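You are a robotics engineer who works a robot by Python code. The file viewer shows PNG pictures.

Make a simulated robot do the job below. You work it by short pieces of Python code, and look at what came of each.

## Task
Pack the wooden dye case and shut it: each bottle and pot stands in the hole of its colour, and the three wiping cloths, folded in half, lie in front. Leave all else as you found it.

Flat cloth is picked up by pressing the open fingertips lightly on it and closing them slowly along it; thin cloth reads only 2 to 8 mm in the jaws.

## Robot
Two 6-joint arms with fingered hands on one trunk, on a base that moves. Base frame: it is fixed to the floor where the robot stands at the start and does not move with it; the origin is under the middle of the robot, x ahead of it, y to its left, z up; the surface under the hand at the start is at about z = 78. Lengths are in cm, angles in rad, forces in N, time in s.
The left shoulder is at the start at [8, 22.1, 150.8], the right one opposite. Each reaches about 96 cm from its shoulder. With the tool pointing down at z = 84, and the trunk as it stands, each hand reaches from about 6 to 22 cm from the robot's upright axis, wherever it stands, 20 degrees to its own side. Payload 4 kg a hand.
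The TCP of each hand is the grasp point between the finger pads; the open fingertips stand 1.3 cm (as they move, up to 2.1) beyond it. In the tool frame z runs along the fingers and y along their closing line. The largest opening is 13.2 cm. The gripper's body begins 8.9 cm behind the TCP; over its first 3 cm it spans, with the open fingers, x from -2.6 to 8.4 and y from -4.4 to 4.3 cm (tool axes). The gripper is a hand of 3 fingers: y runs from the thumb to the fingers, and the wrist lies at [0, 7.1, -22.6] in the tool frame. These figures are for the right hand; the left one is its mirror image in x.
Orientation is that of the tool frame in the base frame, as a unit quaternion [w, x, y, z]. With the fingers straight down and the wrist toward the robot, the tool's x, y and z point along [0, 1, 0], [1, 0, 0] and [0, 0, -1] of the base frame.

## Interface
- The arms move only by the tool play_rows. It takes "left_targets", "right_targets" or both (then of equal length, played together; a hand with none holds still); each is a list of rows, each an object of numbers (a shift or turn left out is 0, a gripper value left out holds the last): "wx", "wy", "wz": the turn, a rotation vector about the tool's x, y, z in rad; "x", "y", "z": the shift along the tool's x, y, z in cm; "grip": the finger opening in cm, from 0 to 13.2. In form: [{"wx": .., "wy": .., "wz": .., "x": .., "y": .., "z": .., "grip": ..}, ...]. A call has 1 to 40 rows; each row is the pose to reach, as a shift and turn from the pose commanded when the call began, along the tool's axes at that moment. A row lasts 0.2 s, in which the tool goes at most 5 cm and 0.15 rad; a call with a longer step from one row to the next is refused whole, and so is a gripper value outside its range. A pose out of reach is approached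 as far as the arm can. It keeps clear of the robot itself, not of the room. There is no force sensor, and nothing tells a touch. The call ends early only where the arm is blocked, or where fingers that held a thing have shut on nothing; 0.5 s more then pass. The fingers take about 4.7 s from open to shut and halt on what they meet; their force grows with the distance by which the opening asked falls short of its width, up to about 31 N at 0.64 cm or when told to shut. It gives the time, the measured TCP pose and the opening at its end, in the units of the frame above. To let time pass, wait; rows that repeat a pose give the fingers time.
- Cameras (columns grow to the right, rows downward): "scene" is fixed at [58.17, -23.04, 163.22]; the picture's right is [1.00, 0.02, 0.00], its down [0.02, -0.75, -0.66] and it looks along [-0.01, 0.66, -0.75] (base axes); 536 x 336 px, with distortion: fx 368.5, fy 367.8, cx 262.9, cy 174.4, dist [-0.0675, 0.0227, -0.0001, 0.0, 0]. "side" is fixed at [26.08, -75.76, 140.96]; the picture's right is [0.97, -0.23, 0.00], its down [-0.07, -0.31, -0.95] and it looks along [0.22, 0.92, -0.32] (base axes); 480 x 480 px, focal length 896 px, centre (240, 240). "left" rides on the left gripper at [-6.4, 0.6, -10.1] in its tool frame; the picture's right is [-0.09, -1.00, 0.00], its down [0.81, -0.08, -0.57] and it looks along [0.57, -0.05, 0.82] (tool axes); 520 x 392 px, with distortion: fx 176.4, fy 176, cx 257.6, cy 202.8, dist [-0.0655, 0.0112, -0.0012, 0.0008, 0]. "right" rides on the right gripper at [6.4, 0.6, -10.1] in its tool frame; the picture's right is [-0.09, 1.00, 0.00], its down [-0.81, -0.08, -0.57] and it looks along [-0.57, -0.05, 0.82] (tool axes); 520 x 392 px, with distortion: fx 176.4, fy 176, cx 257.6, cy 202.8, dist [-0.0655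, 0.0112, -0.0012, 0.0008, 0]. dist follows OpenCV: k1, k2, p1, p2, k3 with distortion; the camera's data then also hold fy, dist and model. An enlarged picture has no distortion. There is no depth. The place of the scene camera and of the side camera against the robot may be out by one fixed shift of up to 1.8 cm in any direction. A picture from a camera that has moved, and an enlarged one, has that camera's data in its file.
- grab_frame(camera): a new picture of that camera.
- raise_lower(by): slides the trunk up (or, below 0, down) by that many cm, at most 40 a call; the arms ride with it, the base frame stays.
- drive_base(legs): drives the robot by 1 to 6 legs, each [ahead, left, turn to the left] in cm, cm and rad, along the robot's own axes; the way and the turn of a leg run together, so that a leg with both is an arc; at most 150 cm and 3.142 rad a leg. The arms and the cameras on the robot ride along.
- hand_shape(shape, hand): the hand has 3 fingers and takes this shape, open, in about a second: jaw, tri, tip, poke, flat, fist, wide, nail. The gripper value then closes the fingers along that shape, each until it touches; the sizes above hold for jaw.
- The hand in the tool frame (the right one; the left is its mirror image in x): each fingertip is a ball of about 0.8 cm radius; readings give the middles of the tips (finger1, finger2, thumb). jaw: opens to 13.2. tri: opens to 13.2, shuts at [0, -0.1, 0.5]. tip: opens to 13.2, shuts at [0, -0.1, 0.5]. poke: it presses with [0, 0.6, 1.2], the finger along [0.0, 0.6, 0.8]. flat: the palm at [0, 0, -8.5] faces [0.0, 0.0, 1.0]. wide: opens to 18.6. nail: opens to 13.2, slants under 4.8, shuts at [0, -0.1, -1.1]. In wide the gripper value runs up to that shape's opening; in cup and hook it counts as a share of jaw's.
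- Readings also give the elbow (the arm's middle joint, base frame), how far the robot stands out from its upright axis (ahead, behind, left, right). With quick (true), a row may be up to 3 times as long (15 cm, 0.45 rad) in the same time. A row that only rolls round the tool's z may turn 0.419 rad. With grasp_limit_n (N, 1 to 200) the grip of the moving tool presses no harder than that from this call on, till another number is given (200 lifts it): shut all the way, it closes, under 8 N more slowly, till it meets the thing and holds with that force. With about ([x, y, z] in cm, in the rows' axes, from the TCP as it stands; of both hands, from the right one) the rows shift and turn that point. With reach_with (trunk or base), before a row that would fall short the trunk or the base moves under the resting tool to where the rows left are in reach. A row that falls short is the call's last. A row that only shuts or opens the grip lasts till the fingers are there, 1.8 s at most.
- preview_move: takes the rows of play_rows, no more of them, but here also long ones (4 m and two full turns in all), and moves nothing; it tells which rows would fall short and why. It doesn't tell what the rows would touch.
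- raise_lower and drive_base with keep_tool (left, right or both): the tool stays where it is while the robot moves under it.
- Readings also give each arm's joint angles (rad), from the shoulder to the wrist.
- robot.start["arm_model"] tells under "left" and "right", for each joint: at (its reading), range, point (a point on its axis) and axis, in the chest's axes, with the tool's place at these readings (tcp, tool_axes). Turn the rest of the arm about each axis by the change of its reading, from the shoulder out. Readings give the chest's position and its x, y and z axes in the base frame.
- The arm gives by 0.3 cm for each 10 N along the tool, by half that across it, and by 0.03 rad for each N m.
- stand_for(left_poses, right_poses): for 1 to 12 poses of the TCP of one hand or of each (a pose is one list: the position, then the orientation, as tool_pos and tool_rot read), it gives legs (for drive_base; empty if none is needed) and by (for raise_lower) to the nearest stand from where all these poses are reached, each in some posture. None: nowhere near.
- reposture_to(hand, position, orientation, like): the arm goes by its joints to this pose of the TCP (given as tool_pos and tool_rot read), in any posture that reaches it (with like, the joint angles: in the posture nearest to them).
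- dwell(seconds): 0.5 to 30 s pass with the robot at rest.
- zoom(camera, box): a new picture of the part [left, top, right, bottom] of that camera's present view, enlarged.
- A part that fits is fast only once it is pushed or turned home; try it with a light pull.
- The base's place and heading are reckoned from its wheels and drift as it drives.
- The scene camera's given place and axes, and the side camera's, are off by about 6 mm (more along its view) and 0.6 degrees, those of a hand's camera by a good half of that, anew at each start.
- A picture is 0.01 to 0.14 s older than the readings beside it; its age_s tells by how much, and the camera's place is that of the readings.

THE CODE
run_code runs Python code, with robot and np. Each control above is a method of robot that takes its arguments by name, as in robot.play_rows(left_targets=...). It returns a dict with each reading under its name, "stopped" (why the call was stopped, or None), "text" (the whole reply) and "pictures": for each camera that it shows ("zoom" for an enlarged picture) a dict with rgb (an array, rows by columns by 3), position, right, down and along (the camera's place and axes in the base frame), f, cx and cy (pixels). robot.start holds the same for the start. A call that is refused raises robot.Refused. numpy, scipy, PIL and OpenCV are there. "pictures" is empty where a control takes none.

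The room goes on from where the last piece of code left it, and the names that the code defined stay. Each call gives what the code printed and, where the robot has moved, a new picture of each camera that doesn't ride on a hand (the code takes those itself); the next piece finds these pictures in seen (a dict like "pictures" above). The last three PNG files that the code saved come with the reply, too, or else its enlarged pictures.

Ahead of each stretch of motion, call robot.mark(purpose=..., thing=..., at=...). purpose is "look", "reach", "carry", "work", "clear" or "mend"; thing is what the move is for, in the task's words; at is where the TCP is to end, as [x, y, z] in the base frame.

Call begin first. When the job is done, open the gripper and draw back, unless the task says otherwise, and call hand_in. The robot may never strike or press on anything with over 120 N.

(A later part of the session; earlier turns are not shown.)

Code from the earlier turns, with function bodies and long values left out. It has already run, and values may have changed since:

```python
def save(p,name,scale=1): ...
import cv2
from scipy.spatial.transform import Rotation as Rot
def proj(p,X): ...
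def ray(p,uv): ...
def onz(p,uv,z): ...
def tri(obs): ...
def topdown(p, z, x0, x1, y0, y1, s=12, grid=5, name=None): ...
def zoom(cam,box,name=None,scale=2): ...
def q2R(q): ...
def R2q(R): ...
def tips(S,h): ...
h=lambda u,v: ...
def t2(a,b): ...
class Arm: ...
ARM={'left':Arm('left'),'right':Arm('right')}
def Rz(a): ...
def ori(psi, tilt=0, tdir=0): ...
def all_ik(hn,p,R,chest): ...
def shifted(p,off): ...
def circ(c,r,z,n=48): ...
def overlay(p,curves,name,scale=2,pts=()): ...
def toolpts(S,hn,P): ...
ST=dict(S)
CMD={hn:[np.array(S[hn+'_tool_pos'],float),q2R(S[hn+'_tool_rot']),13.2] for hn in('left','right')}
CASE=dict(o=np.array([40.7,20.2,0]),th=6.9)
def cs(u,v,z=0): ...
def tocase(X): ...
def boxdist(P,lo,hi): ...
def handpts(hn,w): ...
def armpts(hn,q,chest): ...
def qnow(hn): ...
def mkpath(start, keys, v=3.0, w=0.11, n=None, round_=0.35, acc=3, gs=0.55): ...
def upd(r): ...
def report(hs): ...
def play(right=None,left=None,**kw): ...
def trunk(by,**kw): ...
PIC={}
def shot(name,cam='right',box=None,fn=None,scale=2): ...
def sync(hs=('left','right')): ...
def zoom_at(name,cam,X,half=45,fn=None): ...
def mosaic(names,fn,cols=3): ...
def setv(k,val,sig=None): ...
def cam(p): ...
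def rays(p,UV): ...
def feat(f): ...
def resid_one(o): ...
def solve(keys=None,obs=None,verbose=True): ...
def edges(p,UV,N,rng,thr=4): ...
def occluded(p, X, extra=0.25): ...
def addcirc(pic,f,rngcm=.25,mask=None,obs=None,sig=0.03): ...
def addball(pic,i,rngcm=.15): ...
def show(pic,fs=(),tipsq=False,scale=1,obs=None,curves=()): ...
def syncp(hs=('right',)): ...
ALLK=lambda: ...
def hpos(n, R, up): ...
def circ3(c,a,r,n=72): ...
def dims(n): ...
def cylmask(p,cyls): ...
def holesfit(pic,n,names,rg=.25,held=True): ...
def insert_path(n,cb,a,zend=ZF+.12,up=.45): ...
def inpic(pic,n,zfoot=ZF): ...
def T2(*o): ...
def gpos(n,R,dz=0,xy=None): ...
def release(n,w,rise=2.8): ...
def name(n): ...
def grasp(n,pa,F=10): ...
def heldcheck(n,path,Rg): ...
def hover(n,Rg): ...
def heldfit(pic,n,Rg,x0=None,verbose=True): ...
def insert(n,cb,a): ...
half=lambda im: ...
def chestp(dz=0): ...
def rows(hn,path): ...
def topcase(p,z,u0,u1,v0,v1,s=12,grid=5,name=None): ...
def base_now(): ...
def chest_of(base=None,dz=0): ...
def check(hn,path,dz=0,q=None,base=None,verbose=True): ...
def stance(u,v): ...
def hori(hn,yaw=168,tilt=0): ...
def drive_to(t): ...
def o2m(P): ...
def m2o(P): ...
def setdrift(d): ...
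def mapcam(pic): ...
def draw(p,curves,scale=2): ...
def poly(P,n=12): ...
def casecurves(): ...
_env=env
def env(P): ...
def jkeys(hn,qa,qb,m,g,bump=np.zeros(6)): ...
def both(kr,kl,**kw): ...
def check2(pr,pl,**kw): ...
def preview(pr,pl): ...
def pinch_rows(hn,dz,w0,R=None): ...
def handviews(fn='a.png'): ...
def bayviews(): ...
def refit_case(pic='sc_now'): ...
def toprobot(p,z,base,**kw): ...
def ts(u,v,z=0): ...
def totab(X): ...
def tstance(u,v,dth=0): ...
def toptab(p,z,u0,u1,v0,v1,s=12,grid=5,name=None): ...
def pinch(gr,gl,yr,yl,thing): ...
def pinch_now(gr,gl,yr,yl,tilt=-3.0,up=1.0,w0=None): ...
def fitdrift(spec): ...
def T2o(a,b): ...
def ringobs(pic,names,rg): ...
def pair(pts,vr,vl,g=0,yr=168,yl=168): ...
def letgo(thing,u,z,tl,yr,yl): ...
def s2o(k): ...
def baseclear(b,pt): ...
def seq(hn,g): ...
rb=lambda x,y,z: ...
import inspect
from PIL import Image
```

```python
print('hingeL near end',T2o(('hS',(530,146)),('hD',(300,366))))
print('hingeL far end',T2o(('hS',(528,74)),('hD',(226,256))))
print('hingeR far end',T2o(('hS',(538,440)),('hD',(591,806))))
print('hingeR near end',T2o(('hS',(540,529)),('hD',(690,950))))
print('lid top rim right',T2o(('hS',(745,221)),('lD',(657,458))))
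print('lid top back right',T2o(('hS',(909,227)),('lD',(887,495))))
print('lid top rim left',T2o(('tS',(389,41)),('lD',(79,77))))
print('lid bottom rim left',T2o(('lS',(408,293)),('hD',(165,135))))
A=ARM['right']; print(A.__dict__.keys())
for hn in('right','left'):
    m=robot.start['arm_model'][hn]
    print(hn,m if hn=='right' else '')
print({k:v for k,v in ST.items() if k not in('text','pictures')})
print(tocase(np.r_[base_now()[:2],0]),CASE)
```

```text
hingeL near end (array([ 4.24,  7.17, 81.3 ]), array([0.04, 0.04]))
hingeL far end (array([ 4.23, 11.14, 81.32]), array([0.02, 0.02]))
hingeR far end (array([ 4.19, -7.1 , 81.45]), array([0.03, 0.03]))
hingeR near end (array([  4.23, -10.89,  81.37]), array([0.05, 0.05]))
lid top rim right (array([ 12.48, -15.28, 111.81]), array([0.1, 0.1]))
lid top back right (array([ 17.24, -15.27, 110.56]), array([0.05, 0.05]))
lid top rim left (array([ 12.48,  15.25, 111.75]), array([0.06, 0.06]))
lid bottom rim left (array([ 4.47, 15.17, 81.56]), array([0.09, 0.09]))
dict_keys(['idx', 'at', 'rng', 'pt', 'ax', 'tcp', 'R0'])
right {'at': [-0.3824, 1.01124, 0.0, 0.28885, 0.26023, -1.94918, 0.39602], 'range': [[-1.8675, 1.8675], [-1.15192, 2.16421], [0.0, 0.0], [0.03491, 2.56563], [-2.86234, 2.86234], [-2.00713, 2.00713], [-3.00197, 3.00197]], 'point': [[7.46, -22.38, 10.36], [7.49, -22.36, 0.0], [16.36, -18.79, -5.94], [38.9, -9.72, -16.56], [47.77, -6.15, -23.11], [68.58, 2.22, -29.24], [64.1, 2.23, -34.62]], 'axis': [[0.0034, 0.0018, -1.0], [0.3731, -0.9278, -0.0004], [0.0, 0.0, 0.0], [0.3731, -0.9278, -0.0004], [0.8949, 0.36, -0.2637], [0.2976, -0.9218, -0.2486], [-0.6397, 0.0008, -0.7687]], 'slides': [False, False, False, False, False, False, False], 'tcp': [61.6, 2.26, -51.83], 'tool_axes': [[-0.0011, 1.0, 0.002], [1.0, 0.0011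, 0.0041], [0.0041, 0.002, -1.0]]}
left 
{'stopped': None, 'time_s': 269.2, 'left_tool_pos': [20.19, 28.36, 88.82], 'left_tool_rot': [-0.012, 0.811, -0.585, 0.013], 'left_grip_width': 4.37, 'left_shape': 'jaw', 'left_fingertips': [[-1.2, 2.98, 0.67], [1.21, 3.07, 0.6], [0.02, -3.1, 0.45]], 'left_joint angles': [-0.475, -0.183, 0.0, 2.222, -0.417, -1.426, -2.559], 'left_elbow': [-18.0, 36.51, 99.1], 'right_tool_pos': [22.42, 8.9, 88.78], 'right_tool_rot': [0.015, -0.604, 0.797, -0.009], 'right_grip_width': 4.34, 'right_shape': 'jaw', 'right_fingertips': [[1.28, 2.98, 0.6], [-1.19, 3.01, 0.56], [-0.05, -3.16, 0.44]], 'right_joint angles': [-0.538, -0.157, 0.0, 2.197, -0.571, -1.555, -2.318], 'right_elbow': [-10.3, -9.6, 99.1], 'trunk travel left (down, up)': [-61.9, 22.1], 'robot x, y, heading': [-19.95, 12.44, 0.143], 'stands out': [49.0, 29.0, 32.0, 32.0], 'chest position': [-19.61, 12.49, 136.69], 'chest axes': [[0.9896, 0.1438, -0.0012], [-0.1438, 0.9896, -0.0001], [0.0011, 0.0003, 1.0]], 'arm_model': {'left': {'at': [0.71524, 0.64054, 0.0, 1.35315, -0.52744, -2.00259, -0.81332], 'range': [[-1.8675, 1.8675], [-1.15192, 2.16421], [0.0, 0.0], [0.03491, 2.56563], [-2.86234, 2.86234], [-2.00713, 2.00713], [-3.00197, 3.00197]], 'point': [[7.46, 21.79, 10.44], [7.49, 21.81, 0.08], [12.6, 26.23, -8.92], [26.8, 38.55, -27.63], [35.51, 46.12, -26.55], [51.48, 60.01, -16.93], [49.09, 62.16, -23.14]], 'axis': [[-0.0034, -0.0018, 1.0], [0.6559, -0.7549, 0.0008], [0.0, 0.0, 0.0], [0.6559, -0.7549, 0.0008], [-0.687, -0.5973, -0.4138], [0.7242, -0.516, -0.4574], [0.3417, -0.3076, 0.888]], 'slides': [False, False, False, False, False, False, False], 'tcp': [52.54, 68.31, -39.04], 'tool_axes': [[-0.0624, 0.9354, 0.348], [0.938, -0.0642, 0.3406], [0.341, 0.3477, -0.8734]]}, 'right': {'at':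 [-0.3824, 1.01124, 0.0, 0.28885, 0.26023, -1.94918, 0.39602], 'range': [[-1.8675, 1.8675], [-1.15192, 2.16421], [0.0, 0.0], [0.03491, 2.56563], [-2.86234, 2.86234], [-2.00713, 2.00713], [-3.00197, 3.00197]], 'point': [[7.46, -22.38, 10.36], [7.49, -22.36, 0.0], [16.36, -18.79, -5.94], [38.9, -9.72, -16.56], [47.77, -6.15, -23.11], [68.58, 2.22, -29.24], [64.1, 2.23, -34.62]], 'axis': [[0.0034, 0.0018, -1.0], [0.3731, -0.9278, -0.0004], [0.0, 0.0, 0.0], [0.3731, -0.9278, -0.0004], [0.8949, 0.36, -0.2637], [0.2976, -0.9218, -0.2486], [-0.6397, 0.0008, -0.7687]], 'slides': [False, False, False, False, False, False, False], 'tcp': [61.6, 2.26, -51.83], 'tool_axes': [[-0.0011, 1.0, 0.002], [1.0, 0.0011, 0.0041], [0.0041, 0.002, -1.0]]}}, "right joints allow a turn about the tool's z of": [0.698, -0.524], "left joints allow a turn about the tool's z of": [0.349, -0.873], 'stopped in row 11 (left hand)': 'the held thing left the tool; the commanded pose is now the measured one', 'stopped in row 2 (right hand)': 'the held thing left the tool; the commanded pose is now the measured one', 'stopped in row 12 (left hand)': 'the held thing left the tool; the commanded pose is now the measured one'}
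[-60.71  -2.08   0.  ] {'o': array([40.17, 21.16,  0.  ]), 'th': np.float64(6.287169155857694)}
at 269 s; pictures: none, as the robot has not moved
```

```python
HU_,HZ_=4.22,81.36
def lidax(th):
    t=np.radians(th); Rc=Rz(CASE['th']); return Rc@np.array([-np.cos(t),0,np.sin(t)]),Rc@np.array([np.sin(t),0,np.cos(t)]),Rc@np.array([0,1.,0])
def lidp(th,a,b,v=0):
    ea,eb,ev=lidax(th); return cs(HU_,v,HZ_)+a*ea+b*eb
def tabpose(th,dl,flip,phi=0,roll=0,a=32.65,b=1.55,v=0):
    # flip=1: fingers on the lid's outer side; dl>0: hand leans as for a more shut lid
    ea,eb,ev=lidax(th-dl); z=-ea; y=eb*flip; R=np.c_[np.cross(y,z),y,z]
    R=Rot.from_rotvec(eb*np.radians(phi)).as_matrix()@R@Rot.from_rotvec([0,0,np.radians(roll)]).as_matrix()
    return lidp(th,a,b,v)-R[:,2]*.5,R
def bodyclear(hn,q):
    A=armpts(hn,q,np.zeros(3))[7:]; p,R,_,_=ARM[hn].fk(q); H=handpts(hn,1); H[:,:3]=p+H[:,:3]@R.T; P=np.vstack([A,H])
    return (boxdist(P[:,:3],np.array([-10,-9,-130]),np.array([9,9,0]))-P[:,3]).min()
import time
t0=time.time(); res=[]
THS=np.linspace(105,0,15)
for hn in('right','left'):
  sg=1 if hn=='right' else -1
  for flip in(-1,1):
    for bu,bv in[(-60.7,-2.08),(-56,-2),(-66,-2),(-60,10*sg),(-55,20*sg),(-60,20*sg),(-66,20*sg)]:
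      for dz in(-10,0,10,20):
        ch,Rb=chest_of(stance(bu,bv),dz)
        p,R=tabpose(105,12,flip)
        for q in all_ik(hn,(p-ch)@Rb,Rb.T@R,np.zeros(3)):
            q0=q.copy(); mm=9; me=0; bc=99; dq=0
            for th in THS:
                p,R=tabpose(th,-15+27*th/105,flip); q2,e=ARM[hn].ik((p-ch)@Rb,Rb.T@R,q,it=25); dq=max(dq,np.abs(q2-q).max()); q=q2
                m=ARM[hn].margin(q)
                if m.min()<mm: mm=m.min(); mi=(round(th),int(m.argmin()))
                me=max(me,e); bc=min(bc,bodyclear(hn,q))
                if mm<-.3 or me>.5: break
            if mm>-.3 and me<.5: res.append((round(mm,2),hn,flip,bu,bv,dz,mi,round(bc,1),round(dq,2),q0.round(2),q.round(2)))
print(time.time()-t0)
for r in sorted(res,key=lambda r:-r[0])[:45]: print(*r)
```

```text
4.196894645690918
0.22 right -1 -66 -2 10 (98, 5) -1.7 0.55 [-0.35  1.15  0.55 -0.23 -1.1  -2.75] [-1.37 -0.02  0.8  -2.02 -1.74 -0.77]
0.16 right -1 -66 -2 0 (82, 5) -1.8 0.49 [-0.35  1.24  0.67 -0.22 -1.3  -2.8 ] [-1.37 -0.24  1.4  -2.05 -1.57 -1.11]
0.16 left -1 -66 -2 10 (98, 5) -1.5 0.47 [-0.3   1.07  0.71 -0.19 -1.17 -2.83] [-1.33 -0.12  0.9  -2.04 -1.72 -0.76]
0.15 right -1 -60.7 -2.08 0 (82, 5) -6.0 0.33 [-0.38  1.04  1.09 -0.22 -1.52 -2.82] [-1.58 -0.25  1.41 -1.97 -1.75 -1.2 ]
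0.12 right -1 -60.7 -2.08 10 (0, 4) -5.9 0.43 [-0.38  0.92  1.03 -0.23 -1.34 -2.78] [-1.59 -0.03  0.81 -1.88 -1.88 -0.83]
0.12 left -1 -60.7 -2.08 10 (0, 4) -5.9 0.4 [-0.32  0.87  1.12 -0.19 -1.37 -2.84] [-1.59 -0.13  0.92 -1.87 -1.88 -0.83]
0.11 left -1 -66 -2 0 (82, 5) -1.8 0.43 [-0.3   1.18  0.8  -0.18 -1.36 -2.86] [-1.33 -0.33  1.46 -2.06 -1.55 -1.08]
0.09 right -1 -56 -2 0 (0, 0) -10.5 0.27 [-0.4   0.92  1.34 -0.24 -1.65 -2.83] [-1.78 -0.24  1.4  -1.91 -1.92 -1.26]
0.09 left -1 -60.7 -2.08 0 (45, 2) -6.0 0.32 [-0.32  1.    1.17 -0.19 -1.55 -2.88] [-1.59 -0.35  1.48 -1.96 -1.76 -1.17]
0.07 right -1 -66 -2 -10 (68, 5) -1.8 0.52 [-0.35  1.42  0.58 -0.21 -1.39 -2.82] [-1.36 -0.34  1.79 -2.03 -1.44 -1.37]
0.04 right -1 -60.7 -2.08 -10 (45, 2) -6.1 0.34 [-0.38  1.21  1.04 -0.22 -1.65 -2.85] [-1.58 -0.35  1.8  -2.   -1.63 -1.46]
0.04 left -1 -60 -10 10 (105, 5) -4.3 0.39 [-0.2   0.79  1.27 -0.12 -1.43 -2.96] [-1.66 -0.31  1.06 -1.82 -1.94 -0.81]
0.03 right -1 -60 10 10 (105, 5) -3.6 0.39 [-0.2   0.79  1.28 -0.12 -1.43 -2.97] [-1.66 -0.32  1.06 -1.81 -1.94 -0.81]
0.03 left -1 -66 -2 -10 (68, 5) -2.0 0.45 [-0.3   1.35  0.74 -0.18 -1.47 -2.88] [-1.33 -0.43  1.85 -2.04 -1.42 -1.33]
0.01 left -1 -56 -2 0 (52, 2) -10.8 0.27 [-0.35  0.89  1.41 -0.2  -1.68 -2.88] [-1.81 -0.33  1.47 -1.89 -1.96 -1.25]
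-0.01 right -1 -56 -2 10 (0, 4) -10.5 0.44 [-0.4   0.78  1.29 -0.24 -1.47 -2.79] [-1.78 -0.02  0.8  -1.75 -2.01 -0.87]
-0.02 right -1 -56 -2 -10 (45, 2) -10.8 0.27 [-0.4   1.1   1.3  -0.25 -1.79 -2.87] [-1.78 -0.34  1.79 -1.99 -1.81 -1.55]
-0.03 right -1 -56 -2 -10 (105, 3) -10.8 0.27 [-0.41  1.1   1.3   2.9   1.79  0.27] [-1.78 -0.34  1.79  1.15  1.81  1.6 ]
-0.03 left -1 -56 -2 10 (0, 4) -10.6 0.41 [-0.35  0.74  1.36 -0.2  -1.49 -2.84] [-1.82 -0.12  0.9  -1.73 -2.04 -0.87]
-0.04 right -1 -56 -2 0 (105, 3) -10.5 0.27 [-0.4   0.92  1.34  2.9   1.65  0.31] [-1.78 -0.24  1.4   1.24  1.92  1.88]
-0.04 right -1 -56 -2 10 (105, 3) -10.5 0.44 [-0.4   0.78  1.29  2.9   1.47  0.35] [-1.78 -0.02  0.8   1.39  2.02  2.27]
-0.05 right -1 -60.7 -2.08 -10 (105, 3) -6.1 0.34 [-0.38  1.21  1.04  2.92  1.65  0.29] [-1.58 -0.35  1.8   1.14  1.63  1.68]
-0.05 right -1 -60.7 -2.08 0 (105, 3) -6.0 0.33 [-0.38  1.04  1.09  2.92  1.52  0.32] [-1.58 -0.25  1.41  1.18  1.75  1.95]
-0.05 right -1 -60.7 -2.08 10 (105, 3) -5.9 0.43 [-0.38  0.92  1.03  2.91  1.34  0.36] [-1.59 -0.03  0.81  1.27  1.88  2.31]
-0.05 right -1 -66 -2 10 (105, 3) -1.7 0.55 [-0.35  1.15  0.55  2.91  1.1   0.39] [-1.37 -0.02  0.8   1.12  1.74  2.37]
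-0.06 right -1 -66 -2 0 (105, 3) -1.8 0.49 [-0.35  1.24  0.67  2.93  1.3   0.34] [-1.37 -0.24  1.4   1.09  1.57  2.03]
-0.06 right -1 -60 10 0 (52, 2) -3.1 0.39 [-0.2   0.93  1.33 -0.12 -1.62 -2.99] [-1.66 -0.53  1.58 -1.92 -1.85 -1.12]
-0.06 left -1 -60.7 -2.08 -10 (45, 2) -6.1 0.32 [-0.32  1.17  1.13 -0.19 -1.68 -2.9 ] [-1.58 -0.45  1.86 -2.   -1.65 -1.43]
-0.06 left -1 -60 -10 0 (52, 2) -3.8 0.39 [-0.2   0.93  1.32 -0.12 -1.62 -2.99] [-1.65 -0.53  1.58 -1.92 -1.85 -1.12]
-0.07 right -1 -66 -2 -10 (105, 3) -1.8 0.52 [-0.35  1.42  0.58  2.93  1.4   0.32] [-1.36 -0.34  1.79  1.11  1.44  1.77]
-0.08 left -1 -56 -2 0 (105, 3) -10.8 0.27 [-0.35  0.89  1.41  2.94  1.68  0.26] [-1.81 -0.33  1.47  1.25  1.96  1.89]
-0.08 left -1 -56 -2 10 (105, 3) -10.6 0.41 [-0.35  0.74  1.36  2.94  1.49  0.3 ] [-1.82 -0.12  0.9   1.41  2.04  2.27]
-0.09 left -1 -60.7 -2.08 -10 (105, 3) -6.1 0.32 [-0.32  1.17  1.13  2.95  1.68  0.24] [-1.58 -0.45  1.86  1.14  1.65  1.71]
-0.09 left -1 -60.7 -2.08 0 (105, 3) -6.0 0.32 [-0.32  1.    1.17  2.95  1.55  0.26] [-1.59 -0.35  1.48  1.18  1.76  1.97]
-0.09 left -1 -60.7 -2.08 10 (105, 3) -5.9 0.4 [-0.32  0.87  1.12  2.95  1.37  0.3 ] [-1.59 -0.13  0.92  1.27  1.88  2.31]
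-0.09 left -1 -66 -2 10 (105, 3) -1.5 0.47 [-0.3   1.07  0.71  2.95  1.17  0.32] [-1.33 -0.12  0.9   1.1   1.72  2.38]
-0.1 left -1 -66 -2 -10 (105, 3) -2.0 0.45 [-0.3   1.35  0.74  2.97  1.47  0.26] [-1.33 -0.44  1.85  1.1   1.42  1.82]
-0.1 left -1 -66 -2 0 (105, 3) -1.8 0.43 [-0.3   1.18  0.8   2.96  1.36  0.28] [-1.33 -0.33  1.46  1.08  1.55  2.07]
-0.11 right -1 -66 20 10 (98, 5) 6.5 1.62 [-0.03  0.94  0.98 -0.02 -1.28 -3.11] [-0.37 -0.45  1.12 -2.81 -1.37 -0.23]
-0.11 left -1 -66 -20 0 (82, 5) 5.9 1.21 [-0.03  1.06  1.04 -0.02 -1.46 -3.11] [-0.42 -0.67  1.62 -2.71 -1.12 -0.38]
-0.11 left -1 -66 -20 10 (98, 5) 5.9 1.48 [-0.03  0.94  0.97 -0.02 -1.27 -3.11] [-0.43 -0.45  1.12 -2.75 -1.39 -0.26]
-0.12 right -1 -66 20 0 (82, 5) 6.5 1.34 [-0.03  1.06  1.04 -0.02 -1.46 -3.12] [-0.37 -0.67  1.63 -2.77 -1.1  -0.33]
-0.12 left -1 -56 -2 -10 (45, 2) -10.8 0.27 [-0.35  1.07  1.38 -0.21 -1.83 -2.91] [-1.81 -0.44  1.85 -1.98 -1.85 -1.53]
-0.12 left -1 -56 -2 -10 (45, 2) -10.8 0.27 [-0.34  1.07  1.38  2.93  1.83  0.23] [-1.81 -0.44  1.85  1.16  1.85  1.61]
-0.15 left -1 -60 -20 0 (0, 4) 6.0 1.06 [-0.04  0.9   1.39 -0.02 -1.64 -3.11] [-2.   -0.73  1.63 -1.69 -2.16 -1.04]
at 269 s; pictures: none, as the robot has not moved
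```

```python
t0=time.time(); res=[]
hn='right'; flip=-1
THS=np.linspace(105,0,22)
for bu in(-64,-66,-68,-70,-72):
  for bv in(-2,2,6,10):
    for dz in(0,5,10):
      for phi,roll in((0,0),(8,0),(-8,0)):
        ch,Rb=chest_of(stance(bu,bv),dz)
        q=np.array([-.35,1.1,.7,-.23,-1.2,-2.75]); mm=9; me=0; bc=99; dq=0
        for i,th in enumerate(THS):
            p,R=tabpose(th,-20+35*th/105,flip,phi,roll); q2,e=ARM[hn].ik((p-ch)@Rb,Rb.T@R,q,it=25)
            if i: dq=max(dq,np.abs(q2-q).max())
            else: q0=q2.copy()
            q=q2; m=ARM[hn].margin(q)
            if m.min()<mm: mm=m.min(); mi=(round(th),int(m.argmin()))
            me=max(me,e); bc=min(bc,bodyclear(hn,q))
            if mm<0 or me>.3: break
        if mm>0 and me<.3: res.append((round(mm,2),bu,bv,dz,phi,mi,round(bc,1),round(dq,2),q0.round(2),q.round(2)))
print(time.time()-t0)
for r in sorted([r for r in res if r[6]>0],key=lambda r:-(min(r[0],.2)+.02*r[6]))[:40]: print(*r)
P=[tabpose(th,-20+35*th/105,-1) for th in np.linspace(105,0,8)]
r=robot.stand_for(right_poses=[[*map(float,p),*map(float,R2q(R))] for p,R in P]); print(r['text'][:600])
```

```text
2.5272321701049805
0.2 -70 -2 0 8 (85, 5) 1.1 0.52 [-0.29  1.37  0.37 -0.1  -1.04 -2.78] [-1.15 -0.31  1.52 -2.11 -1.24 -0.97]
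0.17 -70 2 10 8 (100, 5) 1.6 0.49 [-0.24  1.21  0.42 -0.06 -0.92 -2.83] [-1.07 -0.22  1.08 -2.25 -1.38 -0.63]
0.16 -70 2 5 8 (100, 5) 1.3 0.41 [-0.24  1.22  0.55 -0.06 -1.06 -2.84] [-1.07 -0.32  1.36 -2.21 -1.27 -0.77]
0.15 -70 2 0 8 (85, 5) 1.2 0.39 [-0.24  1.27  0.59 -0.05 -1.15 -2.85] [-1.07 -0.4   1.58 -2.17 -1.19 -0.9 ]
0.09 -72 6 5 8 (105, 5) 3.7 0.66 [-0.18  1.38  0.21 -0.01 -0.88 -2.91] [-0.85 -0.37  1.39 -2.38 -1.14 -0.63]
0.14 -70 2 5 0 (90, 5) 1.1 0.53 [-0.28  1.31  0.36 -0.21 -1.01 -2.81] [-1.15 -0.26  1.31 -2.09 -1.4  -0.93]
0.09 -72 6 0 8 (105, 5) 3.6 0.56 [-0.18  1.39  0.34 -0.01 -1.02 -2.91] [-0.85 -0.45  1.61 -2.33 -1.04 -0.74]
0.1 -70 6 5 8 (105, 5) 2.5 0.36 [-0.18  1.16  0.66 -0.01 -1.12 -2.91] [-0.94 -0.4   1.41 -2.31 -1.21 -0.68]
0.1 -70 6 10 8 (105, 5) 2.5 0.4 [-0.18  1.13  0.58 -0.02 -1.01 -2.9 ] [-0.94 -0.3   1.14 -2.34 -1.32 -0.56]
0.09 -70 6 0 8 (105, 5) 2.6 0.34 [-0.18  1.22  0.7  -0.01 -1.21 -2.91] [-0.94 -0.48  1.63 -2.26 -1.12 -0.8 ]
0.11 -70 6 10 0 (95, 5) 1.5 0.46 [-0.23  1.19  0.47 -0.18 -0.98 -2.87] [-1.06 -0.24  1.1  -2.17 -1.44 -0.73]
0.03 -72 10 0 8 (105, 5) 5.5 0.46 [-0.12  1.31  0.5   0.03 -1.11 -2.97] [-0.66 -0.51  1.64 -2.5  -0.95 -0.57]
0.03 -72 10 5 8 (105, 5) 5.5 0.51 [-0.12  1.27  0.44  0.03 -1.01 -2.97] [-0.66 -0.43  1.42 -2.55 -1.06 -0.47]
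0.11 -70 2 0 0 (80, 5) 1.1 0.48 [-0.28  1.35  0.43 -0.2  -1.11 -2.83] [-1.15 -0.33  1.54 -2.06 -1.33 -1.07]
0.02 -72 10 10 8 (105, 5) 5.5 0.65 [-0.12  1.3   0.22  0.03 -0.82 -2.98] [-0.66 -0.33  1.16 -2.59 -1.2  -0.38]
0.04 -70 10 0 8 (105, 5) 4.3 0.44 [-0.13  1.19  0.76  0.02 -1.24 -2.96] [-0.76 -0.55  1.66 -2.42 -1.02 -0.63]
0.04 -70 10 5 8 (105, 5) 4.3 0.45 [-0.13  1.13  0.74  0.03 -1.16 -2.97] [-0.76 -0.47  1.44 -2.47 -1.13 -0.53]
0.1 -68 6 0 8 (105, 5) 1.2 0.3 [-0.19  1.13  0.89 -0.02 -1.31 -2.9 ] [-1.05 -0.5   1.64 -2.19 -1.2  -0.85]
0.1 -68 6 5 8 (105, 5) 1.2 0.31 [-0.19  1.06  0.86 -0.02 -1.22 -2.9 ] [-1.05 -0.42  1.42 -2.23 -1.29 -0.73]
0.1 -68 6 10 8 (105, 5) 1.2 0.32 [-0.19  1.02  0.81 -0.02 -1.12 -2.9 ] [-1.06 -0.32  1.16 -2.26 -1.39 -0.61]
0.03 -70 10 10 8 (105, 5) 4.3 0.5 [-0.13  1.09  0.66  0.03 -1.05 -2.97] [-0.76 -0.36  1.18 -2.51 -1.25 -0.43]
0.08 -70 6 5 0 (90, 5) 1.3 0.4 [-0.23  1.21  0.58 -0.16 -1.11 -2.89] [-1.06 -0.34  1.37 -2.14 -1.35 -0.87]
0.03 -72 10 5 0 (90, 5) 3.8 0.6 [-0.17  1.35  0.28 -0.13 -0.95 -2.93] [-0.83 -0.39  1.4  -2.31 -1.2  -0.73]
0.04 -70 10 10 0 (95, 5) 2.8 0.39 [-0.17  1.12  0.61 -0.13 -1.04 -2.94] [-0.92 -0.32  1.16 -2.27 -1.37 -0.65]
0.09 -68 6 10 -8 (90, 5) 0.2 0.36 [-0.28  1.1   0.65 -0.32 -1.11 -2.87] [-1.21 -0.19  1.05 -1.99 -1.62 -0.89]
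0.04 -68 10 0 8 (105, 5) 2.6 0.41 [-0.13  1.1   0.94  0.02 -1.33 -2.96] [-0.88 -0.58  1.67 -2.33 -1.11 -0.71]
0.04 -68 10 5 8 (105, 5) 2.5 0.43 [-0.13  1.04  0.92  0.02 -1.25 -2.96] [-0.88 -0.5   1.45 -2.37 -1.2  -0.6 ]
0.04 -68 10 10 8 (105, 5) 2.5 0.45 [-0.13  0.99  0.86  0.02 -1.15 -2.96] [-0.88 -0.39  1.2  -2.4  -1.32 -0.49]
0.06 -70 6 5 -8 (85, 5) 1.5 0.48 [-0.27  1.28  0.42 -0.32 -1.07 -2.86] [-1.12 -0.27  1.32 -2.04 -1.47 -1.02]
0.03 -70 10 5 0 (90, 5) 2.8 0.35 [-0.17  1.15  0.68 -0.12 -1.15 -2.96] [-0.92 -0.42  1.42 -2.24 -1.27 -0.78]
0.01 -72 10 0 0 (80, 5) 3.8 0.52 [-0.17  1.37  0.39 -0.12 -1.07 -2.95] [-0.82 -0.47  1.62 -2.26 -1.11 -0.85]
0.06 -70 6 0 0 (80, 5) 1.2 0.38 [-0.23  1.26  0.61 -0.16 -1.2  -2.91] [-1.06 -0.42  1.59 -2.11 -1.27 -1.  ]
0.04 -70 10 10 -8 (90, 5) 1.7 0.44 [-0.22  1.17  0.5  -0.29 -1.02 -2.91] [-1.02 -0.25  1.11 -2.12 -1.5  -0.81]
0.05 -66 10 5 8 (105, 5) 1.0 0.41 [-0.13  0.97  1.06  0.02 -1.32 -2.95] [-1.03 -0.52  1.47 -2.26 -1.3  -0.68]
0.05 -66 10 10 8 (105, 5) 0.9 0.42 [-0.13  0.91  1.02  0.02 -1.22 -2.96] [-1.03 -0.41  1.21 -2.28 -1.4  -0.56]
0.04 -68 10 10 0 (95, 5) 1.4 0.3 [-0.18  1.01  0.82 -0.13 -1.15 -2.95] [-1.04 -0.34  1.17 -2.18 -1.45 -0.7 ]
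0.01 -70 10 0 0 (85, 5) 2.8 0.34 [-0.17  1.21  0.71 -0.12 -1.24 -2.97] [-0.92 -0.5   1.64 -2.2  -1.19 -0.9 ]
0.02 -68 10 5 0 (90, 5) 1.4 0.29 [-0.18  1.06  0.88 -0.12 -1.25 -2.97] [-1.04 -0.44  1.43 -2.16 -1.36 -0.83]
0.02 -70 6 0 -8 (80, 5) 1.3 0.44 [-0.27  1.32  0.48 -0.31 -1.16 -2.89] [-1.12 -0.35  1.54 -2.02 -1.41 -1.15]
0.01 -68 10 0 0 (85, 5) 1.5 0.28 [-0.18  1.12  0.9  -0.12 -1.34 -2.98] [-1.04 -0.52  1.65 -2.13 -1.28 -0.95]
legs: [[0.0, 0.0, 0.262]]
by: 0.0
at 269 s; pictures: scene, side
```

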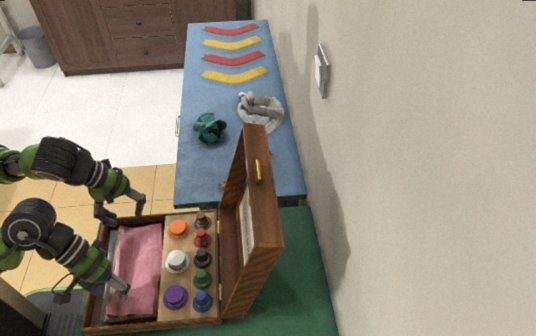

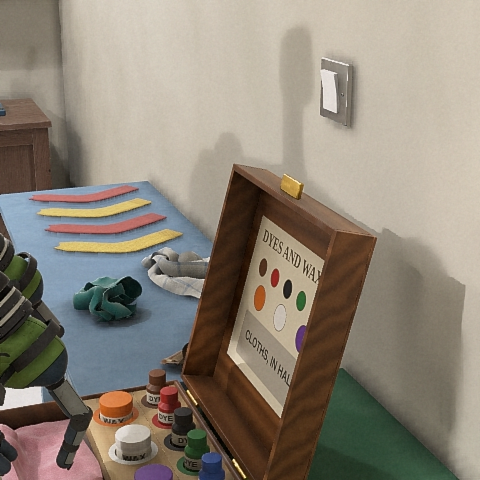

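```python
shot('fR','right',None,'a.png'); shot('fL','left',None,'b.png')
```

```text
at 269 s; pictures: a.png, b.png
```

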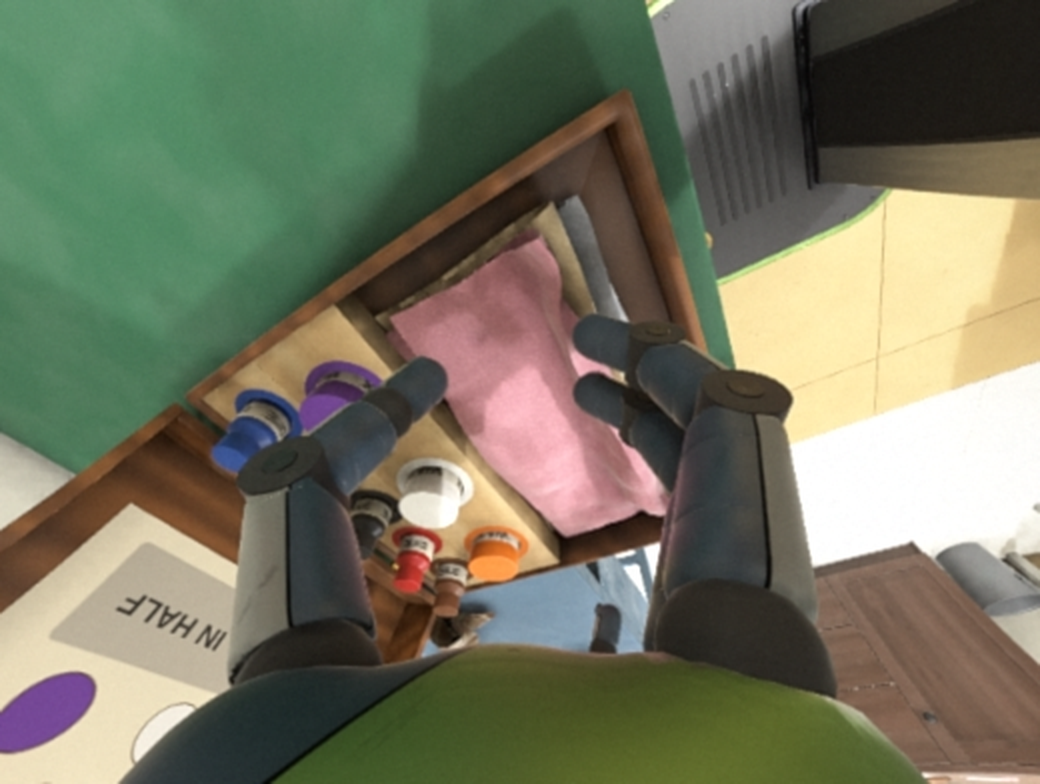

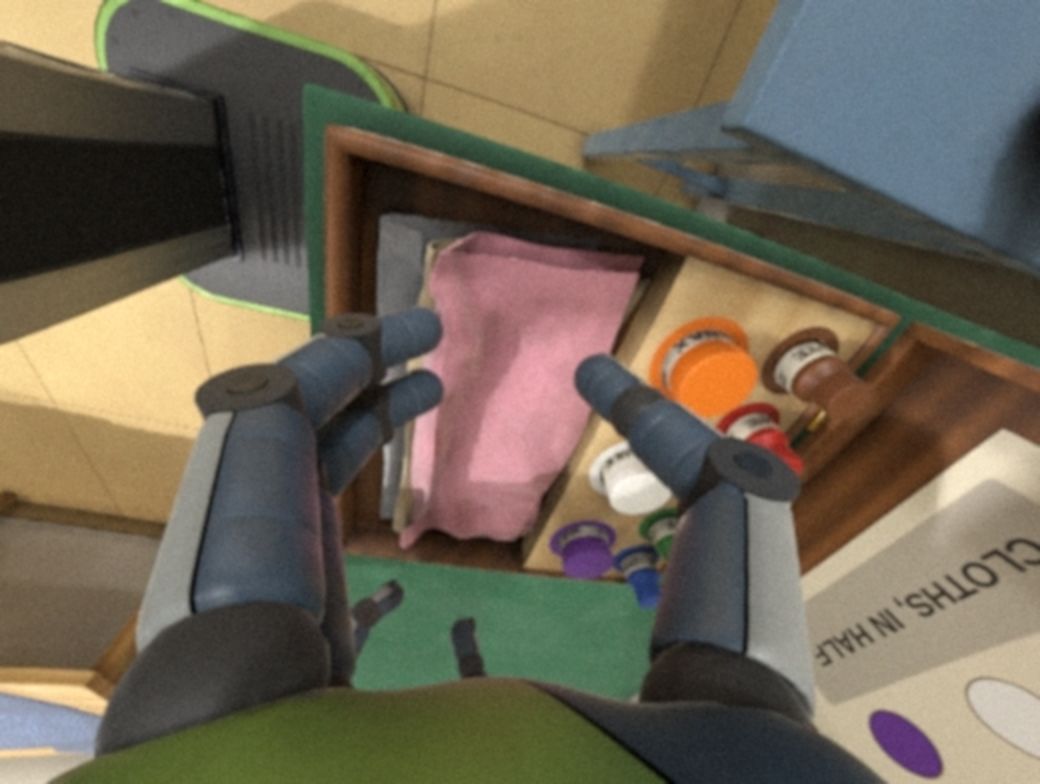

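```python
def plane_line(pic,uv1,uv2):
    o,d1=ray(cam(pic),h(*uv1)); _,d2=ray(cam(pic),h(*uv2)); d=(d1/np.linalg.norm(d1[:2])+d2/np.linalg.norm(d2[:2]))[:2]; return o[:2],d/np.linalg.norm(d)
b=base_now()
for nm,a,c in[('left edge',((830,184),(1000,197)),((200,94),(50,55))),('right edge',((815,5),(830,0)),((220,255),(50,325))),('dark L',((830,147),(1000,141)),((200,138),(50,134))),('dark R',((815,52),(950,12)),((220,222),(50,270)))]:
    o1,d1=plane_line('fR',*a); o2,d2=plane_line('fL',*c); t=np.linalg.solve(np.c_[d1,-d2],o2-o1); X=o1+t[0]*d1
    print(nm,(np.r_[X-b[:2],0]@Rz(np.degrees(b[2])))[:2])
```

```text
left edge [-8.   13.15]
right edge [ -7.85 -12.  ]
dark L [-7.38  6.92]
dark R [-7.54 -6.1 ]
at 269 s; pictures: none, as the robot has not moved
```

```python
def dprof(th): return -10+18*th/105
def arc(t0,t1,g,step=3.0,acc=3,**kw):
    N=int(np.ceil(abs(t1-t0)/step+min(acc,3))); a=min(acc,N/2.)/N; s=np.arange(1,N+1)/N
    f=np.where(s<a,s*s/(2*a),np.where(s>1-a,1-a-(1-s)**2/(2*a),s-a/2))/(1-a)
    return [(*tabpose(th,dprof(th),-1,**kw),g) for th in t0+(t1-t0)*f]
sync(); print(CMD['right'][2],CMD['left'][2])
kr=[(cs(-17.9,-11.2,84),hori('right',160,1),4.5),(cs(-17.7,-11.2,81.25),hori('right',160,1),4.5,1.0)]
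kl=[(cs(-18.3,10.0,84),hori('left',168,1),4.5),(cs(-18.2,10.0,81.25),hori('left',168,1),4.5,1.0)]
pr,pl=both(kr,kl,v=1.8,acc=2); check2(pr,pl)
qr=check('right',pr,verbose=False); ql=check('left',pl,verbose=False)
pg,Rg=tabpose(105,dprof(105),-1); ph=pg-Rg[:,2]*3.2
kr2=[(cs(-17.7,-11.2,86),hori('right',160,1),4.5),(cs(-12,-8,104),hori('right',168,0),3.8),(cs(3,-2,117.5),hori('right',177,-3),3.0),(ph+[0,0,.8],Rg,3.0),(ph,Rg,3.0,1.5)]
kl2=[(cs(-18.2,10,88),hori('left',168,1),4.5),(cs(-21,20,98),hori('left',160,0),4.5),(cs(-23,29,100),hori('left',155,0),4.5)]
pr2=mkpath(list(pr[-1]),kr2,v=3.6,acc=3); pl2=mkpath(list(pl[-1]),kl2,v=2.2,acc=3,n=len(pr2))
qr2=check('right',pr2,q=qr); check('left',pl2,q=ql)
pa=arc(105,0,.3); print(len(pa))
q=qr2; ch,Rb=chest_of(); prev=None
for i,(p,R,g) in enumerate(pa):
    q2,e=ARM['right'].ik((p-ch)@Rb,Rb.T@R,q)
    if i%4==0 or i==len(pa)-1: print(i,q2.round(2),round(e,2),np.abs(q2-q).max().round(2),tocase(p).round(1))
    q=q2
allp=[pr[-1],pr2[3],pr2[8],pr2[12],pr2[-1]]+pa[::2]+[pa[-1]]
print(robot.preview_move(right_targets=rows('right',allp))['text'][:800])
```

```text
4.5 4.5
right 8 rows; ikerr 0.01 margin 0.38 (0, 2) dq 0.05 q [-0.47 -0.19  2.   -0.53 -1.33 -2.28] {'hand-case': (1.1, 5, 12), 'hand-table': (1.8, 7, 0)}
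left 8 rows; ikerr 0.01 margin 0.36 (0, 2) dq 0.04 q [-0.44 -0.21  2.02 -0.41 -1.22 -2.5 ] {'hand-case': (2.8, 7, 12), 'hand-table': (1.8, 7, 6)}
 hands apart 9.9
right 20 rows; ikerr 0.01 margin 0.06 (11, 4) dq 0.18 q [-0.33  1.13  1.   -0.2  -1.59 -2.84] {'hand-lid': (1.9, 16, 12), 'hand-case': (1.1, 0, 12), 'hand-table': (2.3, 0, 0)}
left 20 rows; ikerr 0.00 margin -0.01 (19, 5) dq 0.07 q [ 0.2  -0.12  2.55 -0.13 -1.75 -3.01] {'hand-case': (2.8, 1, 12), 'hand-table': (2.1, 0, 6)}
38
0 [-0.34  1.06  1.06 -0.2  -1.57 -2.83] 0.0 0.07 [ 14.   -0.  113.1]
4 [-0.39  0.85  1.51 -0.28 -1.68 -2.85] 0.0 0.12 [  8.3   0.  114.3]
8 [-0.49  0.64  1.9  -0.4  -1.7  -2.86] 0.0 0.09 [  1.4  -0.  114.4]
12 [-0.61  0.42  2.19 -0.56 -1.63 -2.83] 0.0 0.06 [ -5.4  -0.  113.1]
16 [-0.79  0.16  2.37 -0.77 -1.46 -2.7 ] 0.0 0.07 [-11.8  -0.  110.4]
20 [-1.01 -0.12  2.41 -1.09 -1.29 -2.4 ] 0.0 0.09 [-17.5  -0.  106.5]
24 [-1.24 -0.32  2.3  -1.47 -1.29 -1.99] 0.0 0.1 [-22.2   0.  101.4]
28 [-1.43 -0.38  2.06 -1.76 -1.44 -1.65] 0.0 0.08 [-25.8  -0.   95.5]
32 [-1.54 -0.34  1.71 -1.93 -1.65 -1.39] 0.0 0.1 [-28.1  -0.   89. ]
36 [-1.57 -0.24  1.34 -2.02 -1.82 -1.17] 0.0 0.06 [-28.9   0.   83.3]
37 [-1.57 -0.23  1.31 -2.03 -1.83 -1.16] 0.01 0.02 [-28.9  -0.   83. ]
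every row is in reach
right fingertips at the last pose, as now bent (base frame): [[11.7, 16.8, 79.9], [11.4, 19.2, 79.9], [12.4, 18.1, 86.0]]
at 269 s; pictures: scene, side
```

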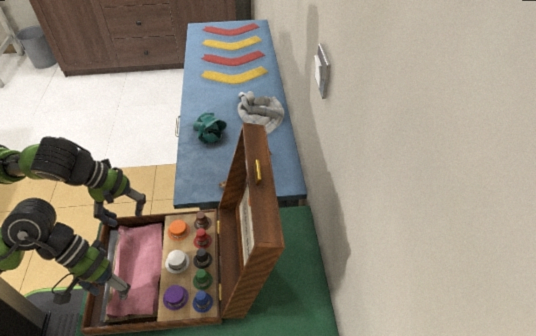

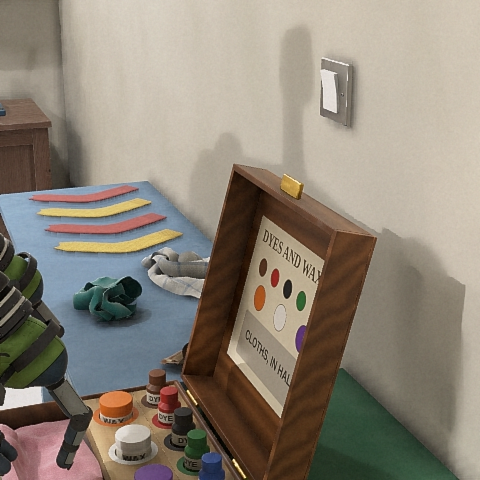

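```python
robot.mark(purpose='work',thing='pink wiping cloth (press the fold flat)',at=cs(-17.7,-11.2,81.25).round(1).tolist())
play(right=pr,left=pl)
shot('pR','right',[130,70,390,266]); shot('pL','left',[130,70,390,266])
robot.mark(purpose='clear',thing='pink wiping cloth',at=cs(-17,-10.8,89).round(1).tolist())
kr=[(cs(-17.7,-11.2,84),hori('right',160,1),4.5,1.5),(cs(-16.8,-10.6,89.5),hori('right',162,3),4.5)]
kl=[(cs(-18.2,10.0,84),hori('left',168,1),4.5,1.5),(cs(-18.4,11.0,89.5),hori('left',166,3),4.5)]
pr,pl=both(kr,kl,v=2.4,acc=2); check2(pr,pl)
play(right=pr,left=pl); bayviews()
mosaic([cv2.resize(np.asarray(PIC[k]['rgb']),None,fx=1.5,fy=1.5,interpolation=cv2.INTER_CUBIC) for k in('pR','pL')],'c.png',2)
```

```text
right pos [23.85  8.11 81.25] err [0.05 0.03 0.  ] rot err(deg) [-0.07  0.01  0.23] grip 4.34 q [-0.48 -0.19  2.   -0.53 -1.33 -2.29] chest z 136.69 t 271.3
left pos [21.01 29.14 81.23] err [ 0.03  0.04 -0.02] rot err(deg) [0.02 0.19 0.1 ] grip 4.37 q [-0.43 -0.21  2.02 -0.41 -1.23 -2.51] chest z 136.69 t 271.3
right 7 rows; ikerr 0.00 margin 0.38 (6, 2) dq 0.04 q [-0.48 -0.13  2.19 -0.52 -1.5  -2.42] {'hand-case': (1.1, 0, 12), 'hand-table': (2.1, 0, 0)}
left 7 rows; ikerr 0.00 margin 0.33 (6, 2) dq 0.05 q [-0.43 -0.19  2.24 -0.41 -1.42 -2.57] {'hand-case': (2.8, 1, 12), 'hand-table': (2.1, 0, 6)}
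 hands apart 11.4
right pos [24.62  8.81 89.49] err [-0.01  0.03 -0.01] rot err(deg) [ 0.   -0.15 -0.06] grip 4.34 q [-0.49 -0.13  2.19 -0.53 -1.5  -2.41] chest z 136.68 t 273.2
left pos [20.73 30.11 89.44] err [ 0.05  0.04 -0.06] rot err(deg) [-0.13  0.06 -0.34] grip 4.37 q [-0.42 -0.18  2.24 -0.41 -1.42 -2.58] chest z 136.68 t 273.2
at 273 s; pictures: scene, side, b.png, a.png, c.png
```

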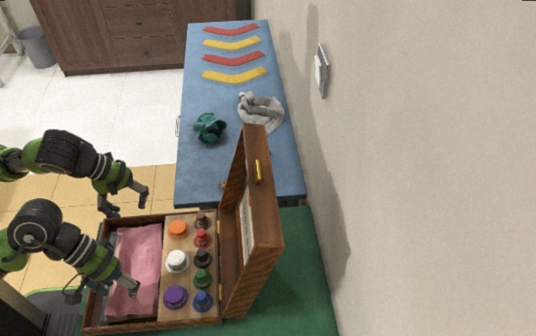

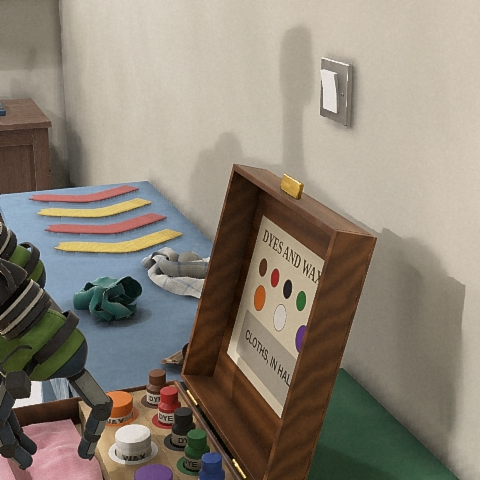

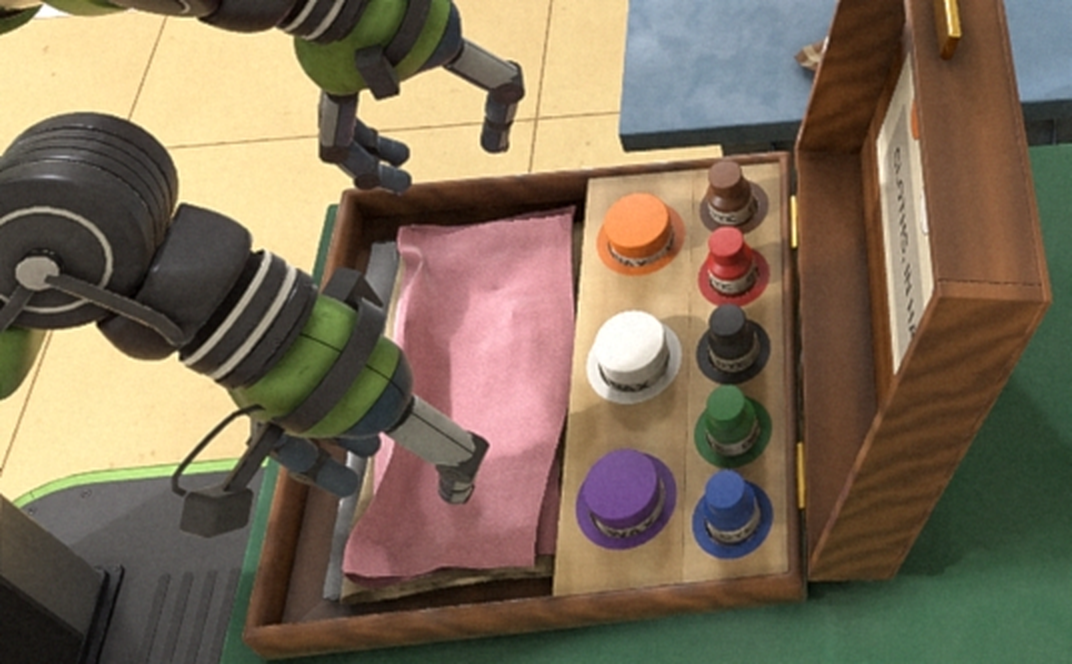

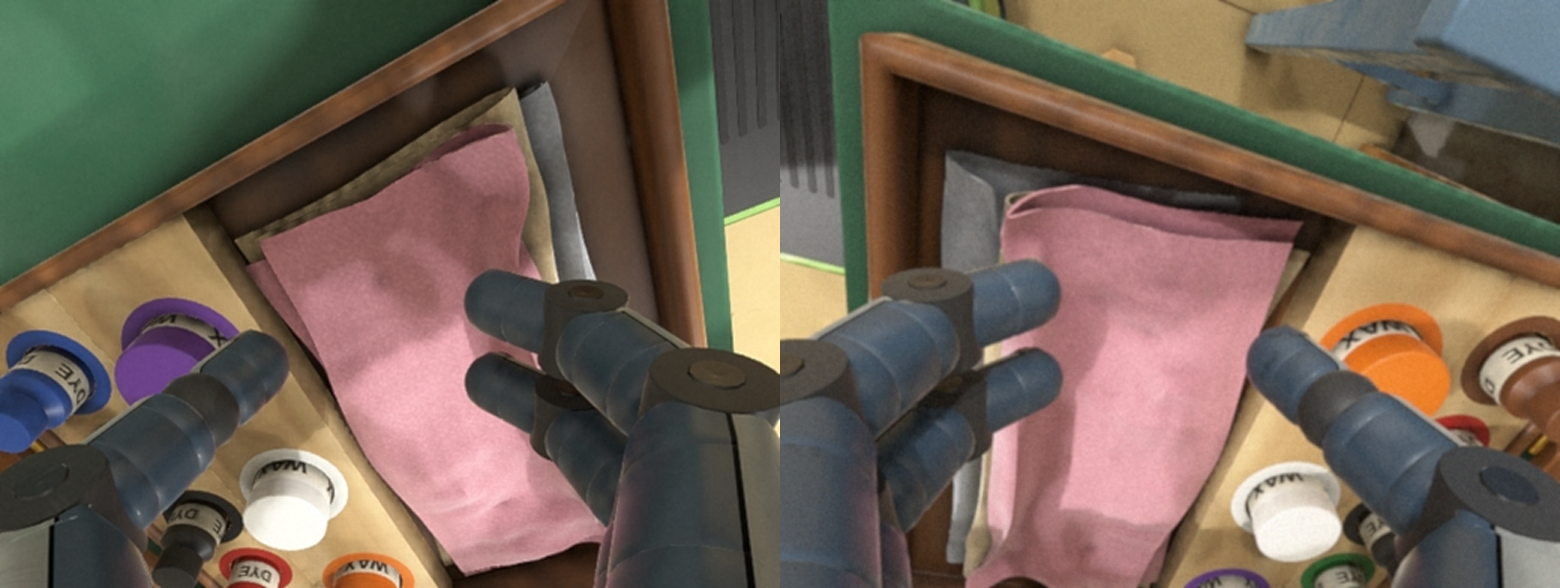

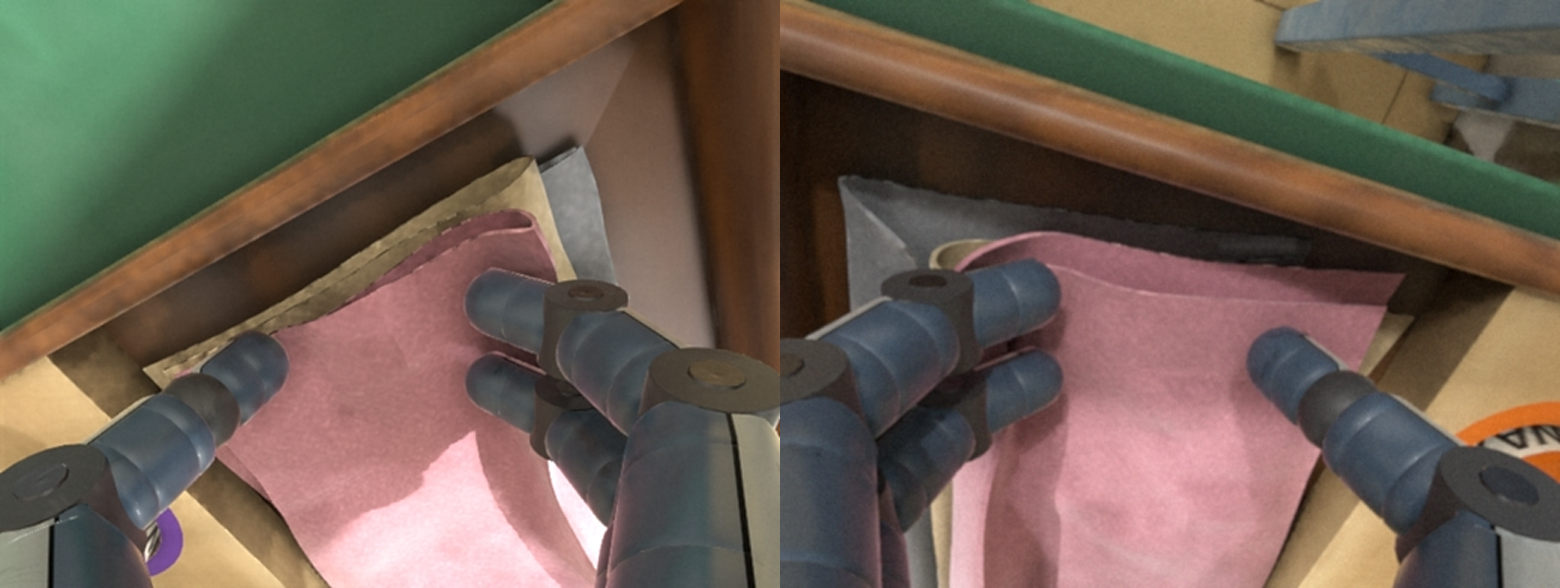

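```python
print('Rfold',T2o(('bR',(514/1.5*2,127/1.5*2)),('bS',(343,571))),'Lfold',T2o(('bL',((1008-780)/1.5*2,214/1.5*2)),('bS',(399,227))))
pg,Rg=tabpose(105,dprof(105),-1); ph=pg-Rg[:,2]*3.2
kr2=[(cs(-9,-7.5,104),hori('right',168,10),3.8),(cs(3.5,-2.5,117.6),hori('right',177,4),3.0),(ph+[0,0,.7],Rg,3.0),(ph,Rg,3.0,1.5)]
kl2=[(cs(-19,20,96),hori('left',155,8),4.5),(cs(-19.5,29,98),hori('left',142,10),4.5)]
pr2=mkpath(CMD['right'],kr2,v=3.6,acc=3); pl2=mkpath(CMD['left'],kl2,v=2.2,acc=3,n=len(pr2))
check2(pr2,pl2); ok=preview(pr2,pl2)
```

```text
Rfold (array([-21.92, -12.71,  82.61]), array([0.28, 0.28])) Lfold (array([-22.83,  11.01,  82.09]), array([0.37, 0.37]))
right 17 rows; ikerr 0.00 margin 0.14 (11, 5) dq 0.21 q [-0.33  1.13  1.   -0.2  -1.59 -2.84] {'hand-lid': (2.1, 14, 12)}
left 17 rows; ikerr 0.01 margin 0.07 (15, 2) dq 0.05 q [ 0.14 -0.19  2.49 -0.28 -1.51 -2.71] {}
 hands apart 12.0
every row is in reach
at 273 s; pictures: scene, side
```

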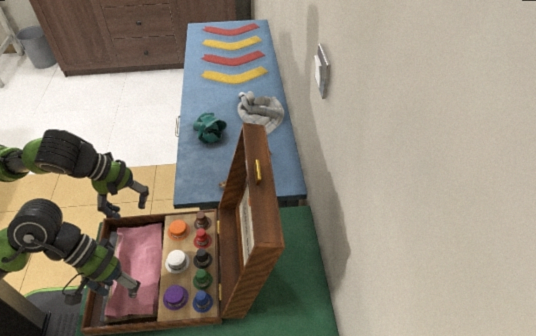

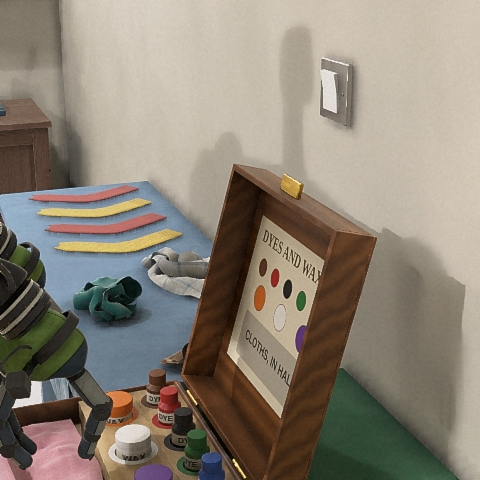

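```python
robot.mark(purpose='reach',thing='lid of the dye case (brass tab)',at=pg.round(1).tolist())
play(right=pr2,left=pl2)
shot('tR','right',[190,130,350,250]); shot('tR0','right'); shot('tD2','side',[235,110,345,220]); shot('sL','left')
def tabcurves(th=105):
    C=[]
    for b in(1.3,1.8): C.append(poly([lidp(th,31.5,b,-2.5),lidp(th,33.5,b,-2.5),lidp(th,33.5,b,2.5),lidp(th,31.5,b,2.5),lidp(th,31.5,b,-2.5)]))
    C.append(poly([lidp(th,31.5,0,-15.27),lidp(th,31.5,4.95,-15.27),lidp(th,31.5,4.95,15.27),lidp(th,31.5,0,15.27),lidp(th,31.5,0,-15.27)]))
    for v in(-15.27,15.27): C.append(poly([lidp(th,.3,0,v),lidp(th,31.5,0,v)])); C.append(poly([lidp(th,.3,4.95,v),lidp(th,31.5,4.95,v)]))
    return C
def tipcurves(hn,p):
    C=[]; P=np.array(ST[hn+'_tool_pos']); R=q2R(ST[hn+'_tool_rot'])
    for t in ST[hn+'_fingertips']:
        c=P+R@np.array(t); a=np.linspace(0,2*np.pi,40)[:,None]; C.append(c+.8*(np.cos(a)*p['right']+np.sin(a)*p['down']))
    return C
Image.fromarray(draw(cam('tR'),tabcurves()+tipcurves('right',cam('tR')))).save('a.png')
Image.fromarray(draw(s2o('tD2'),tabcurves()+tipcurves('right',s2o('tD2')))).save('b.png')
Image.fromarray(draw(cam('tR0'),tabcurves()+casecurves())).save('c.png')
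```

```text
right pos [ 54.66  22.78 116.2 ] err [-0.04  0.02  0.03] rot err(deg) [-0.26 -0.2  -0.1 ] grip 3.12 q [-0.34  1.13  1.03 -0.2  -1.6  -2.84] chest z 136.68 t 277.7
left pos [17.66 47.86 97.89] err [ 0.05  0.01 -0.11] rot err(deg) [-0.34 -0.09 -0.04] grip 4.37 q [ 0.15 -0.19  2.5  -0.27 -1.5  -2.72] chest z 136.68 t 277.7
at 278 s; pictures: scene, side, a.png, b.png, c.png
```

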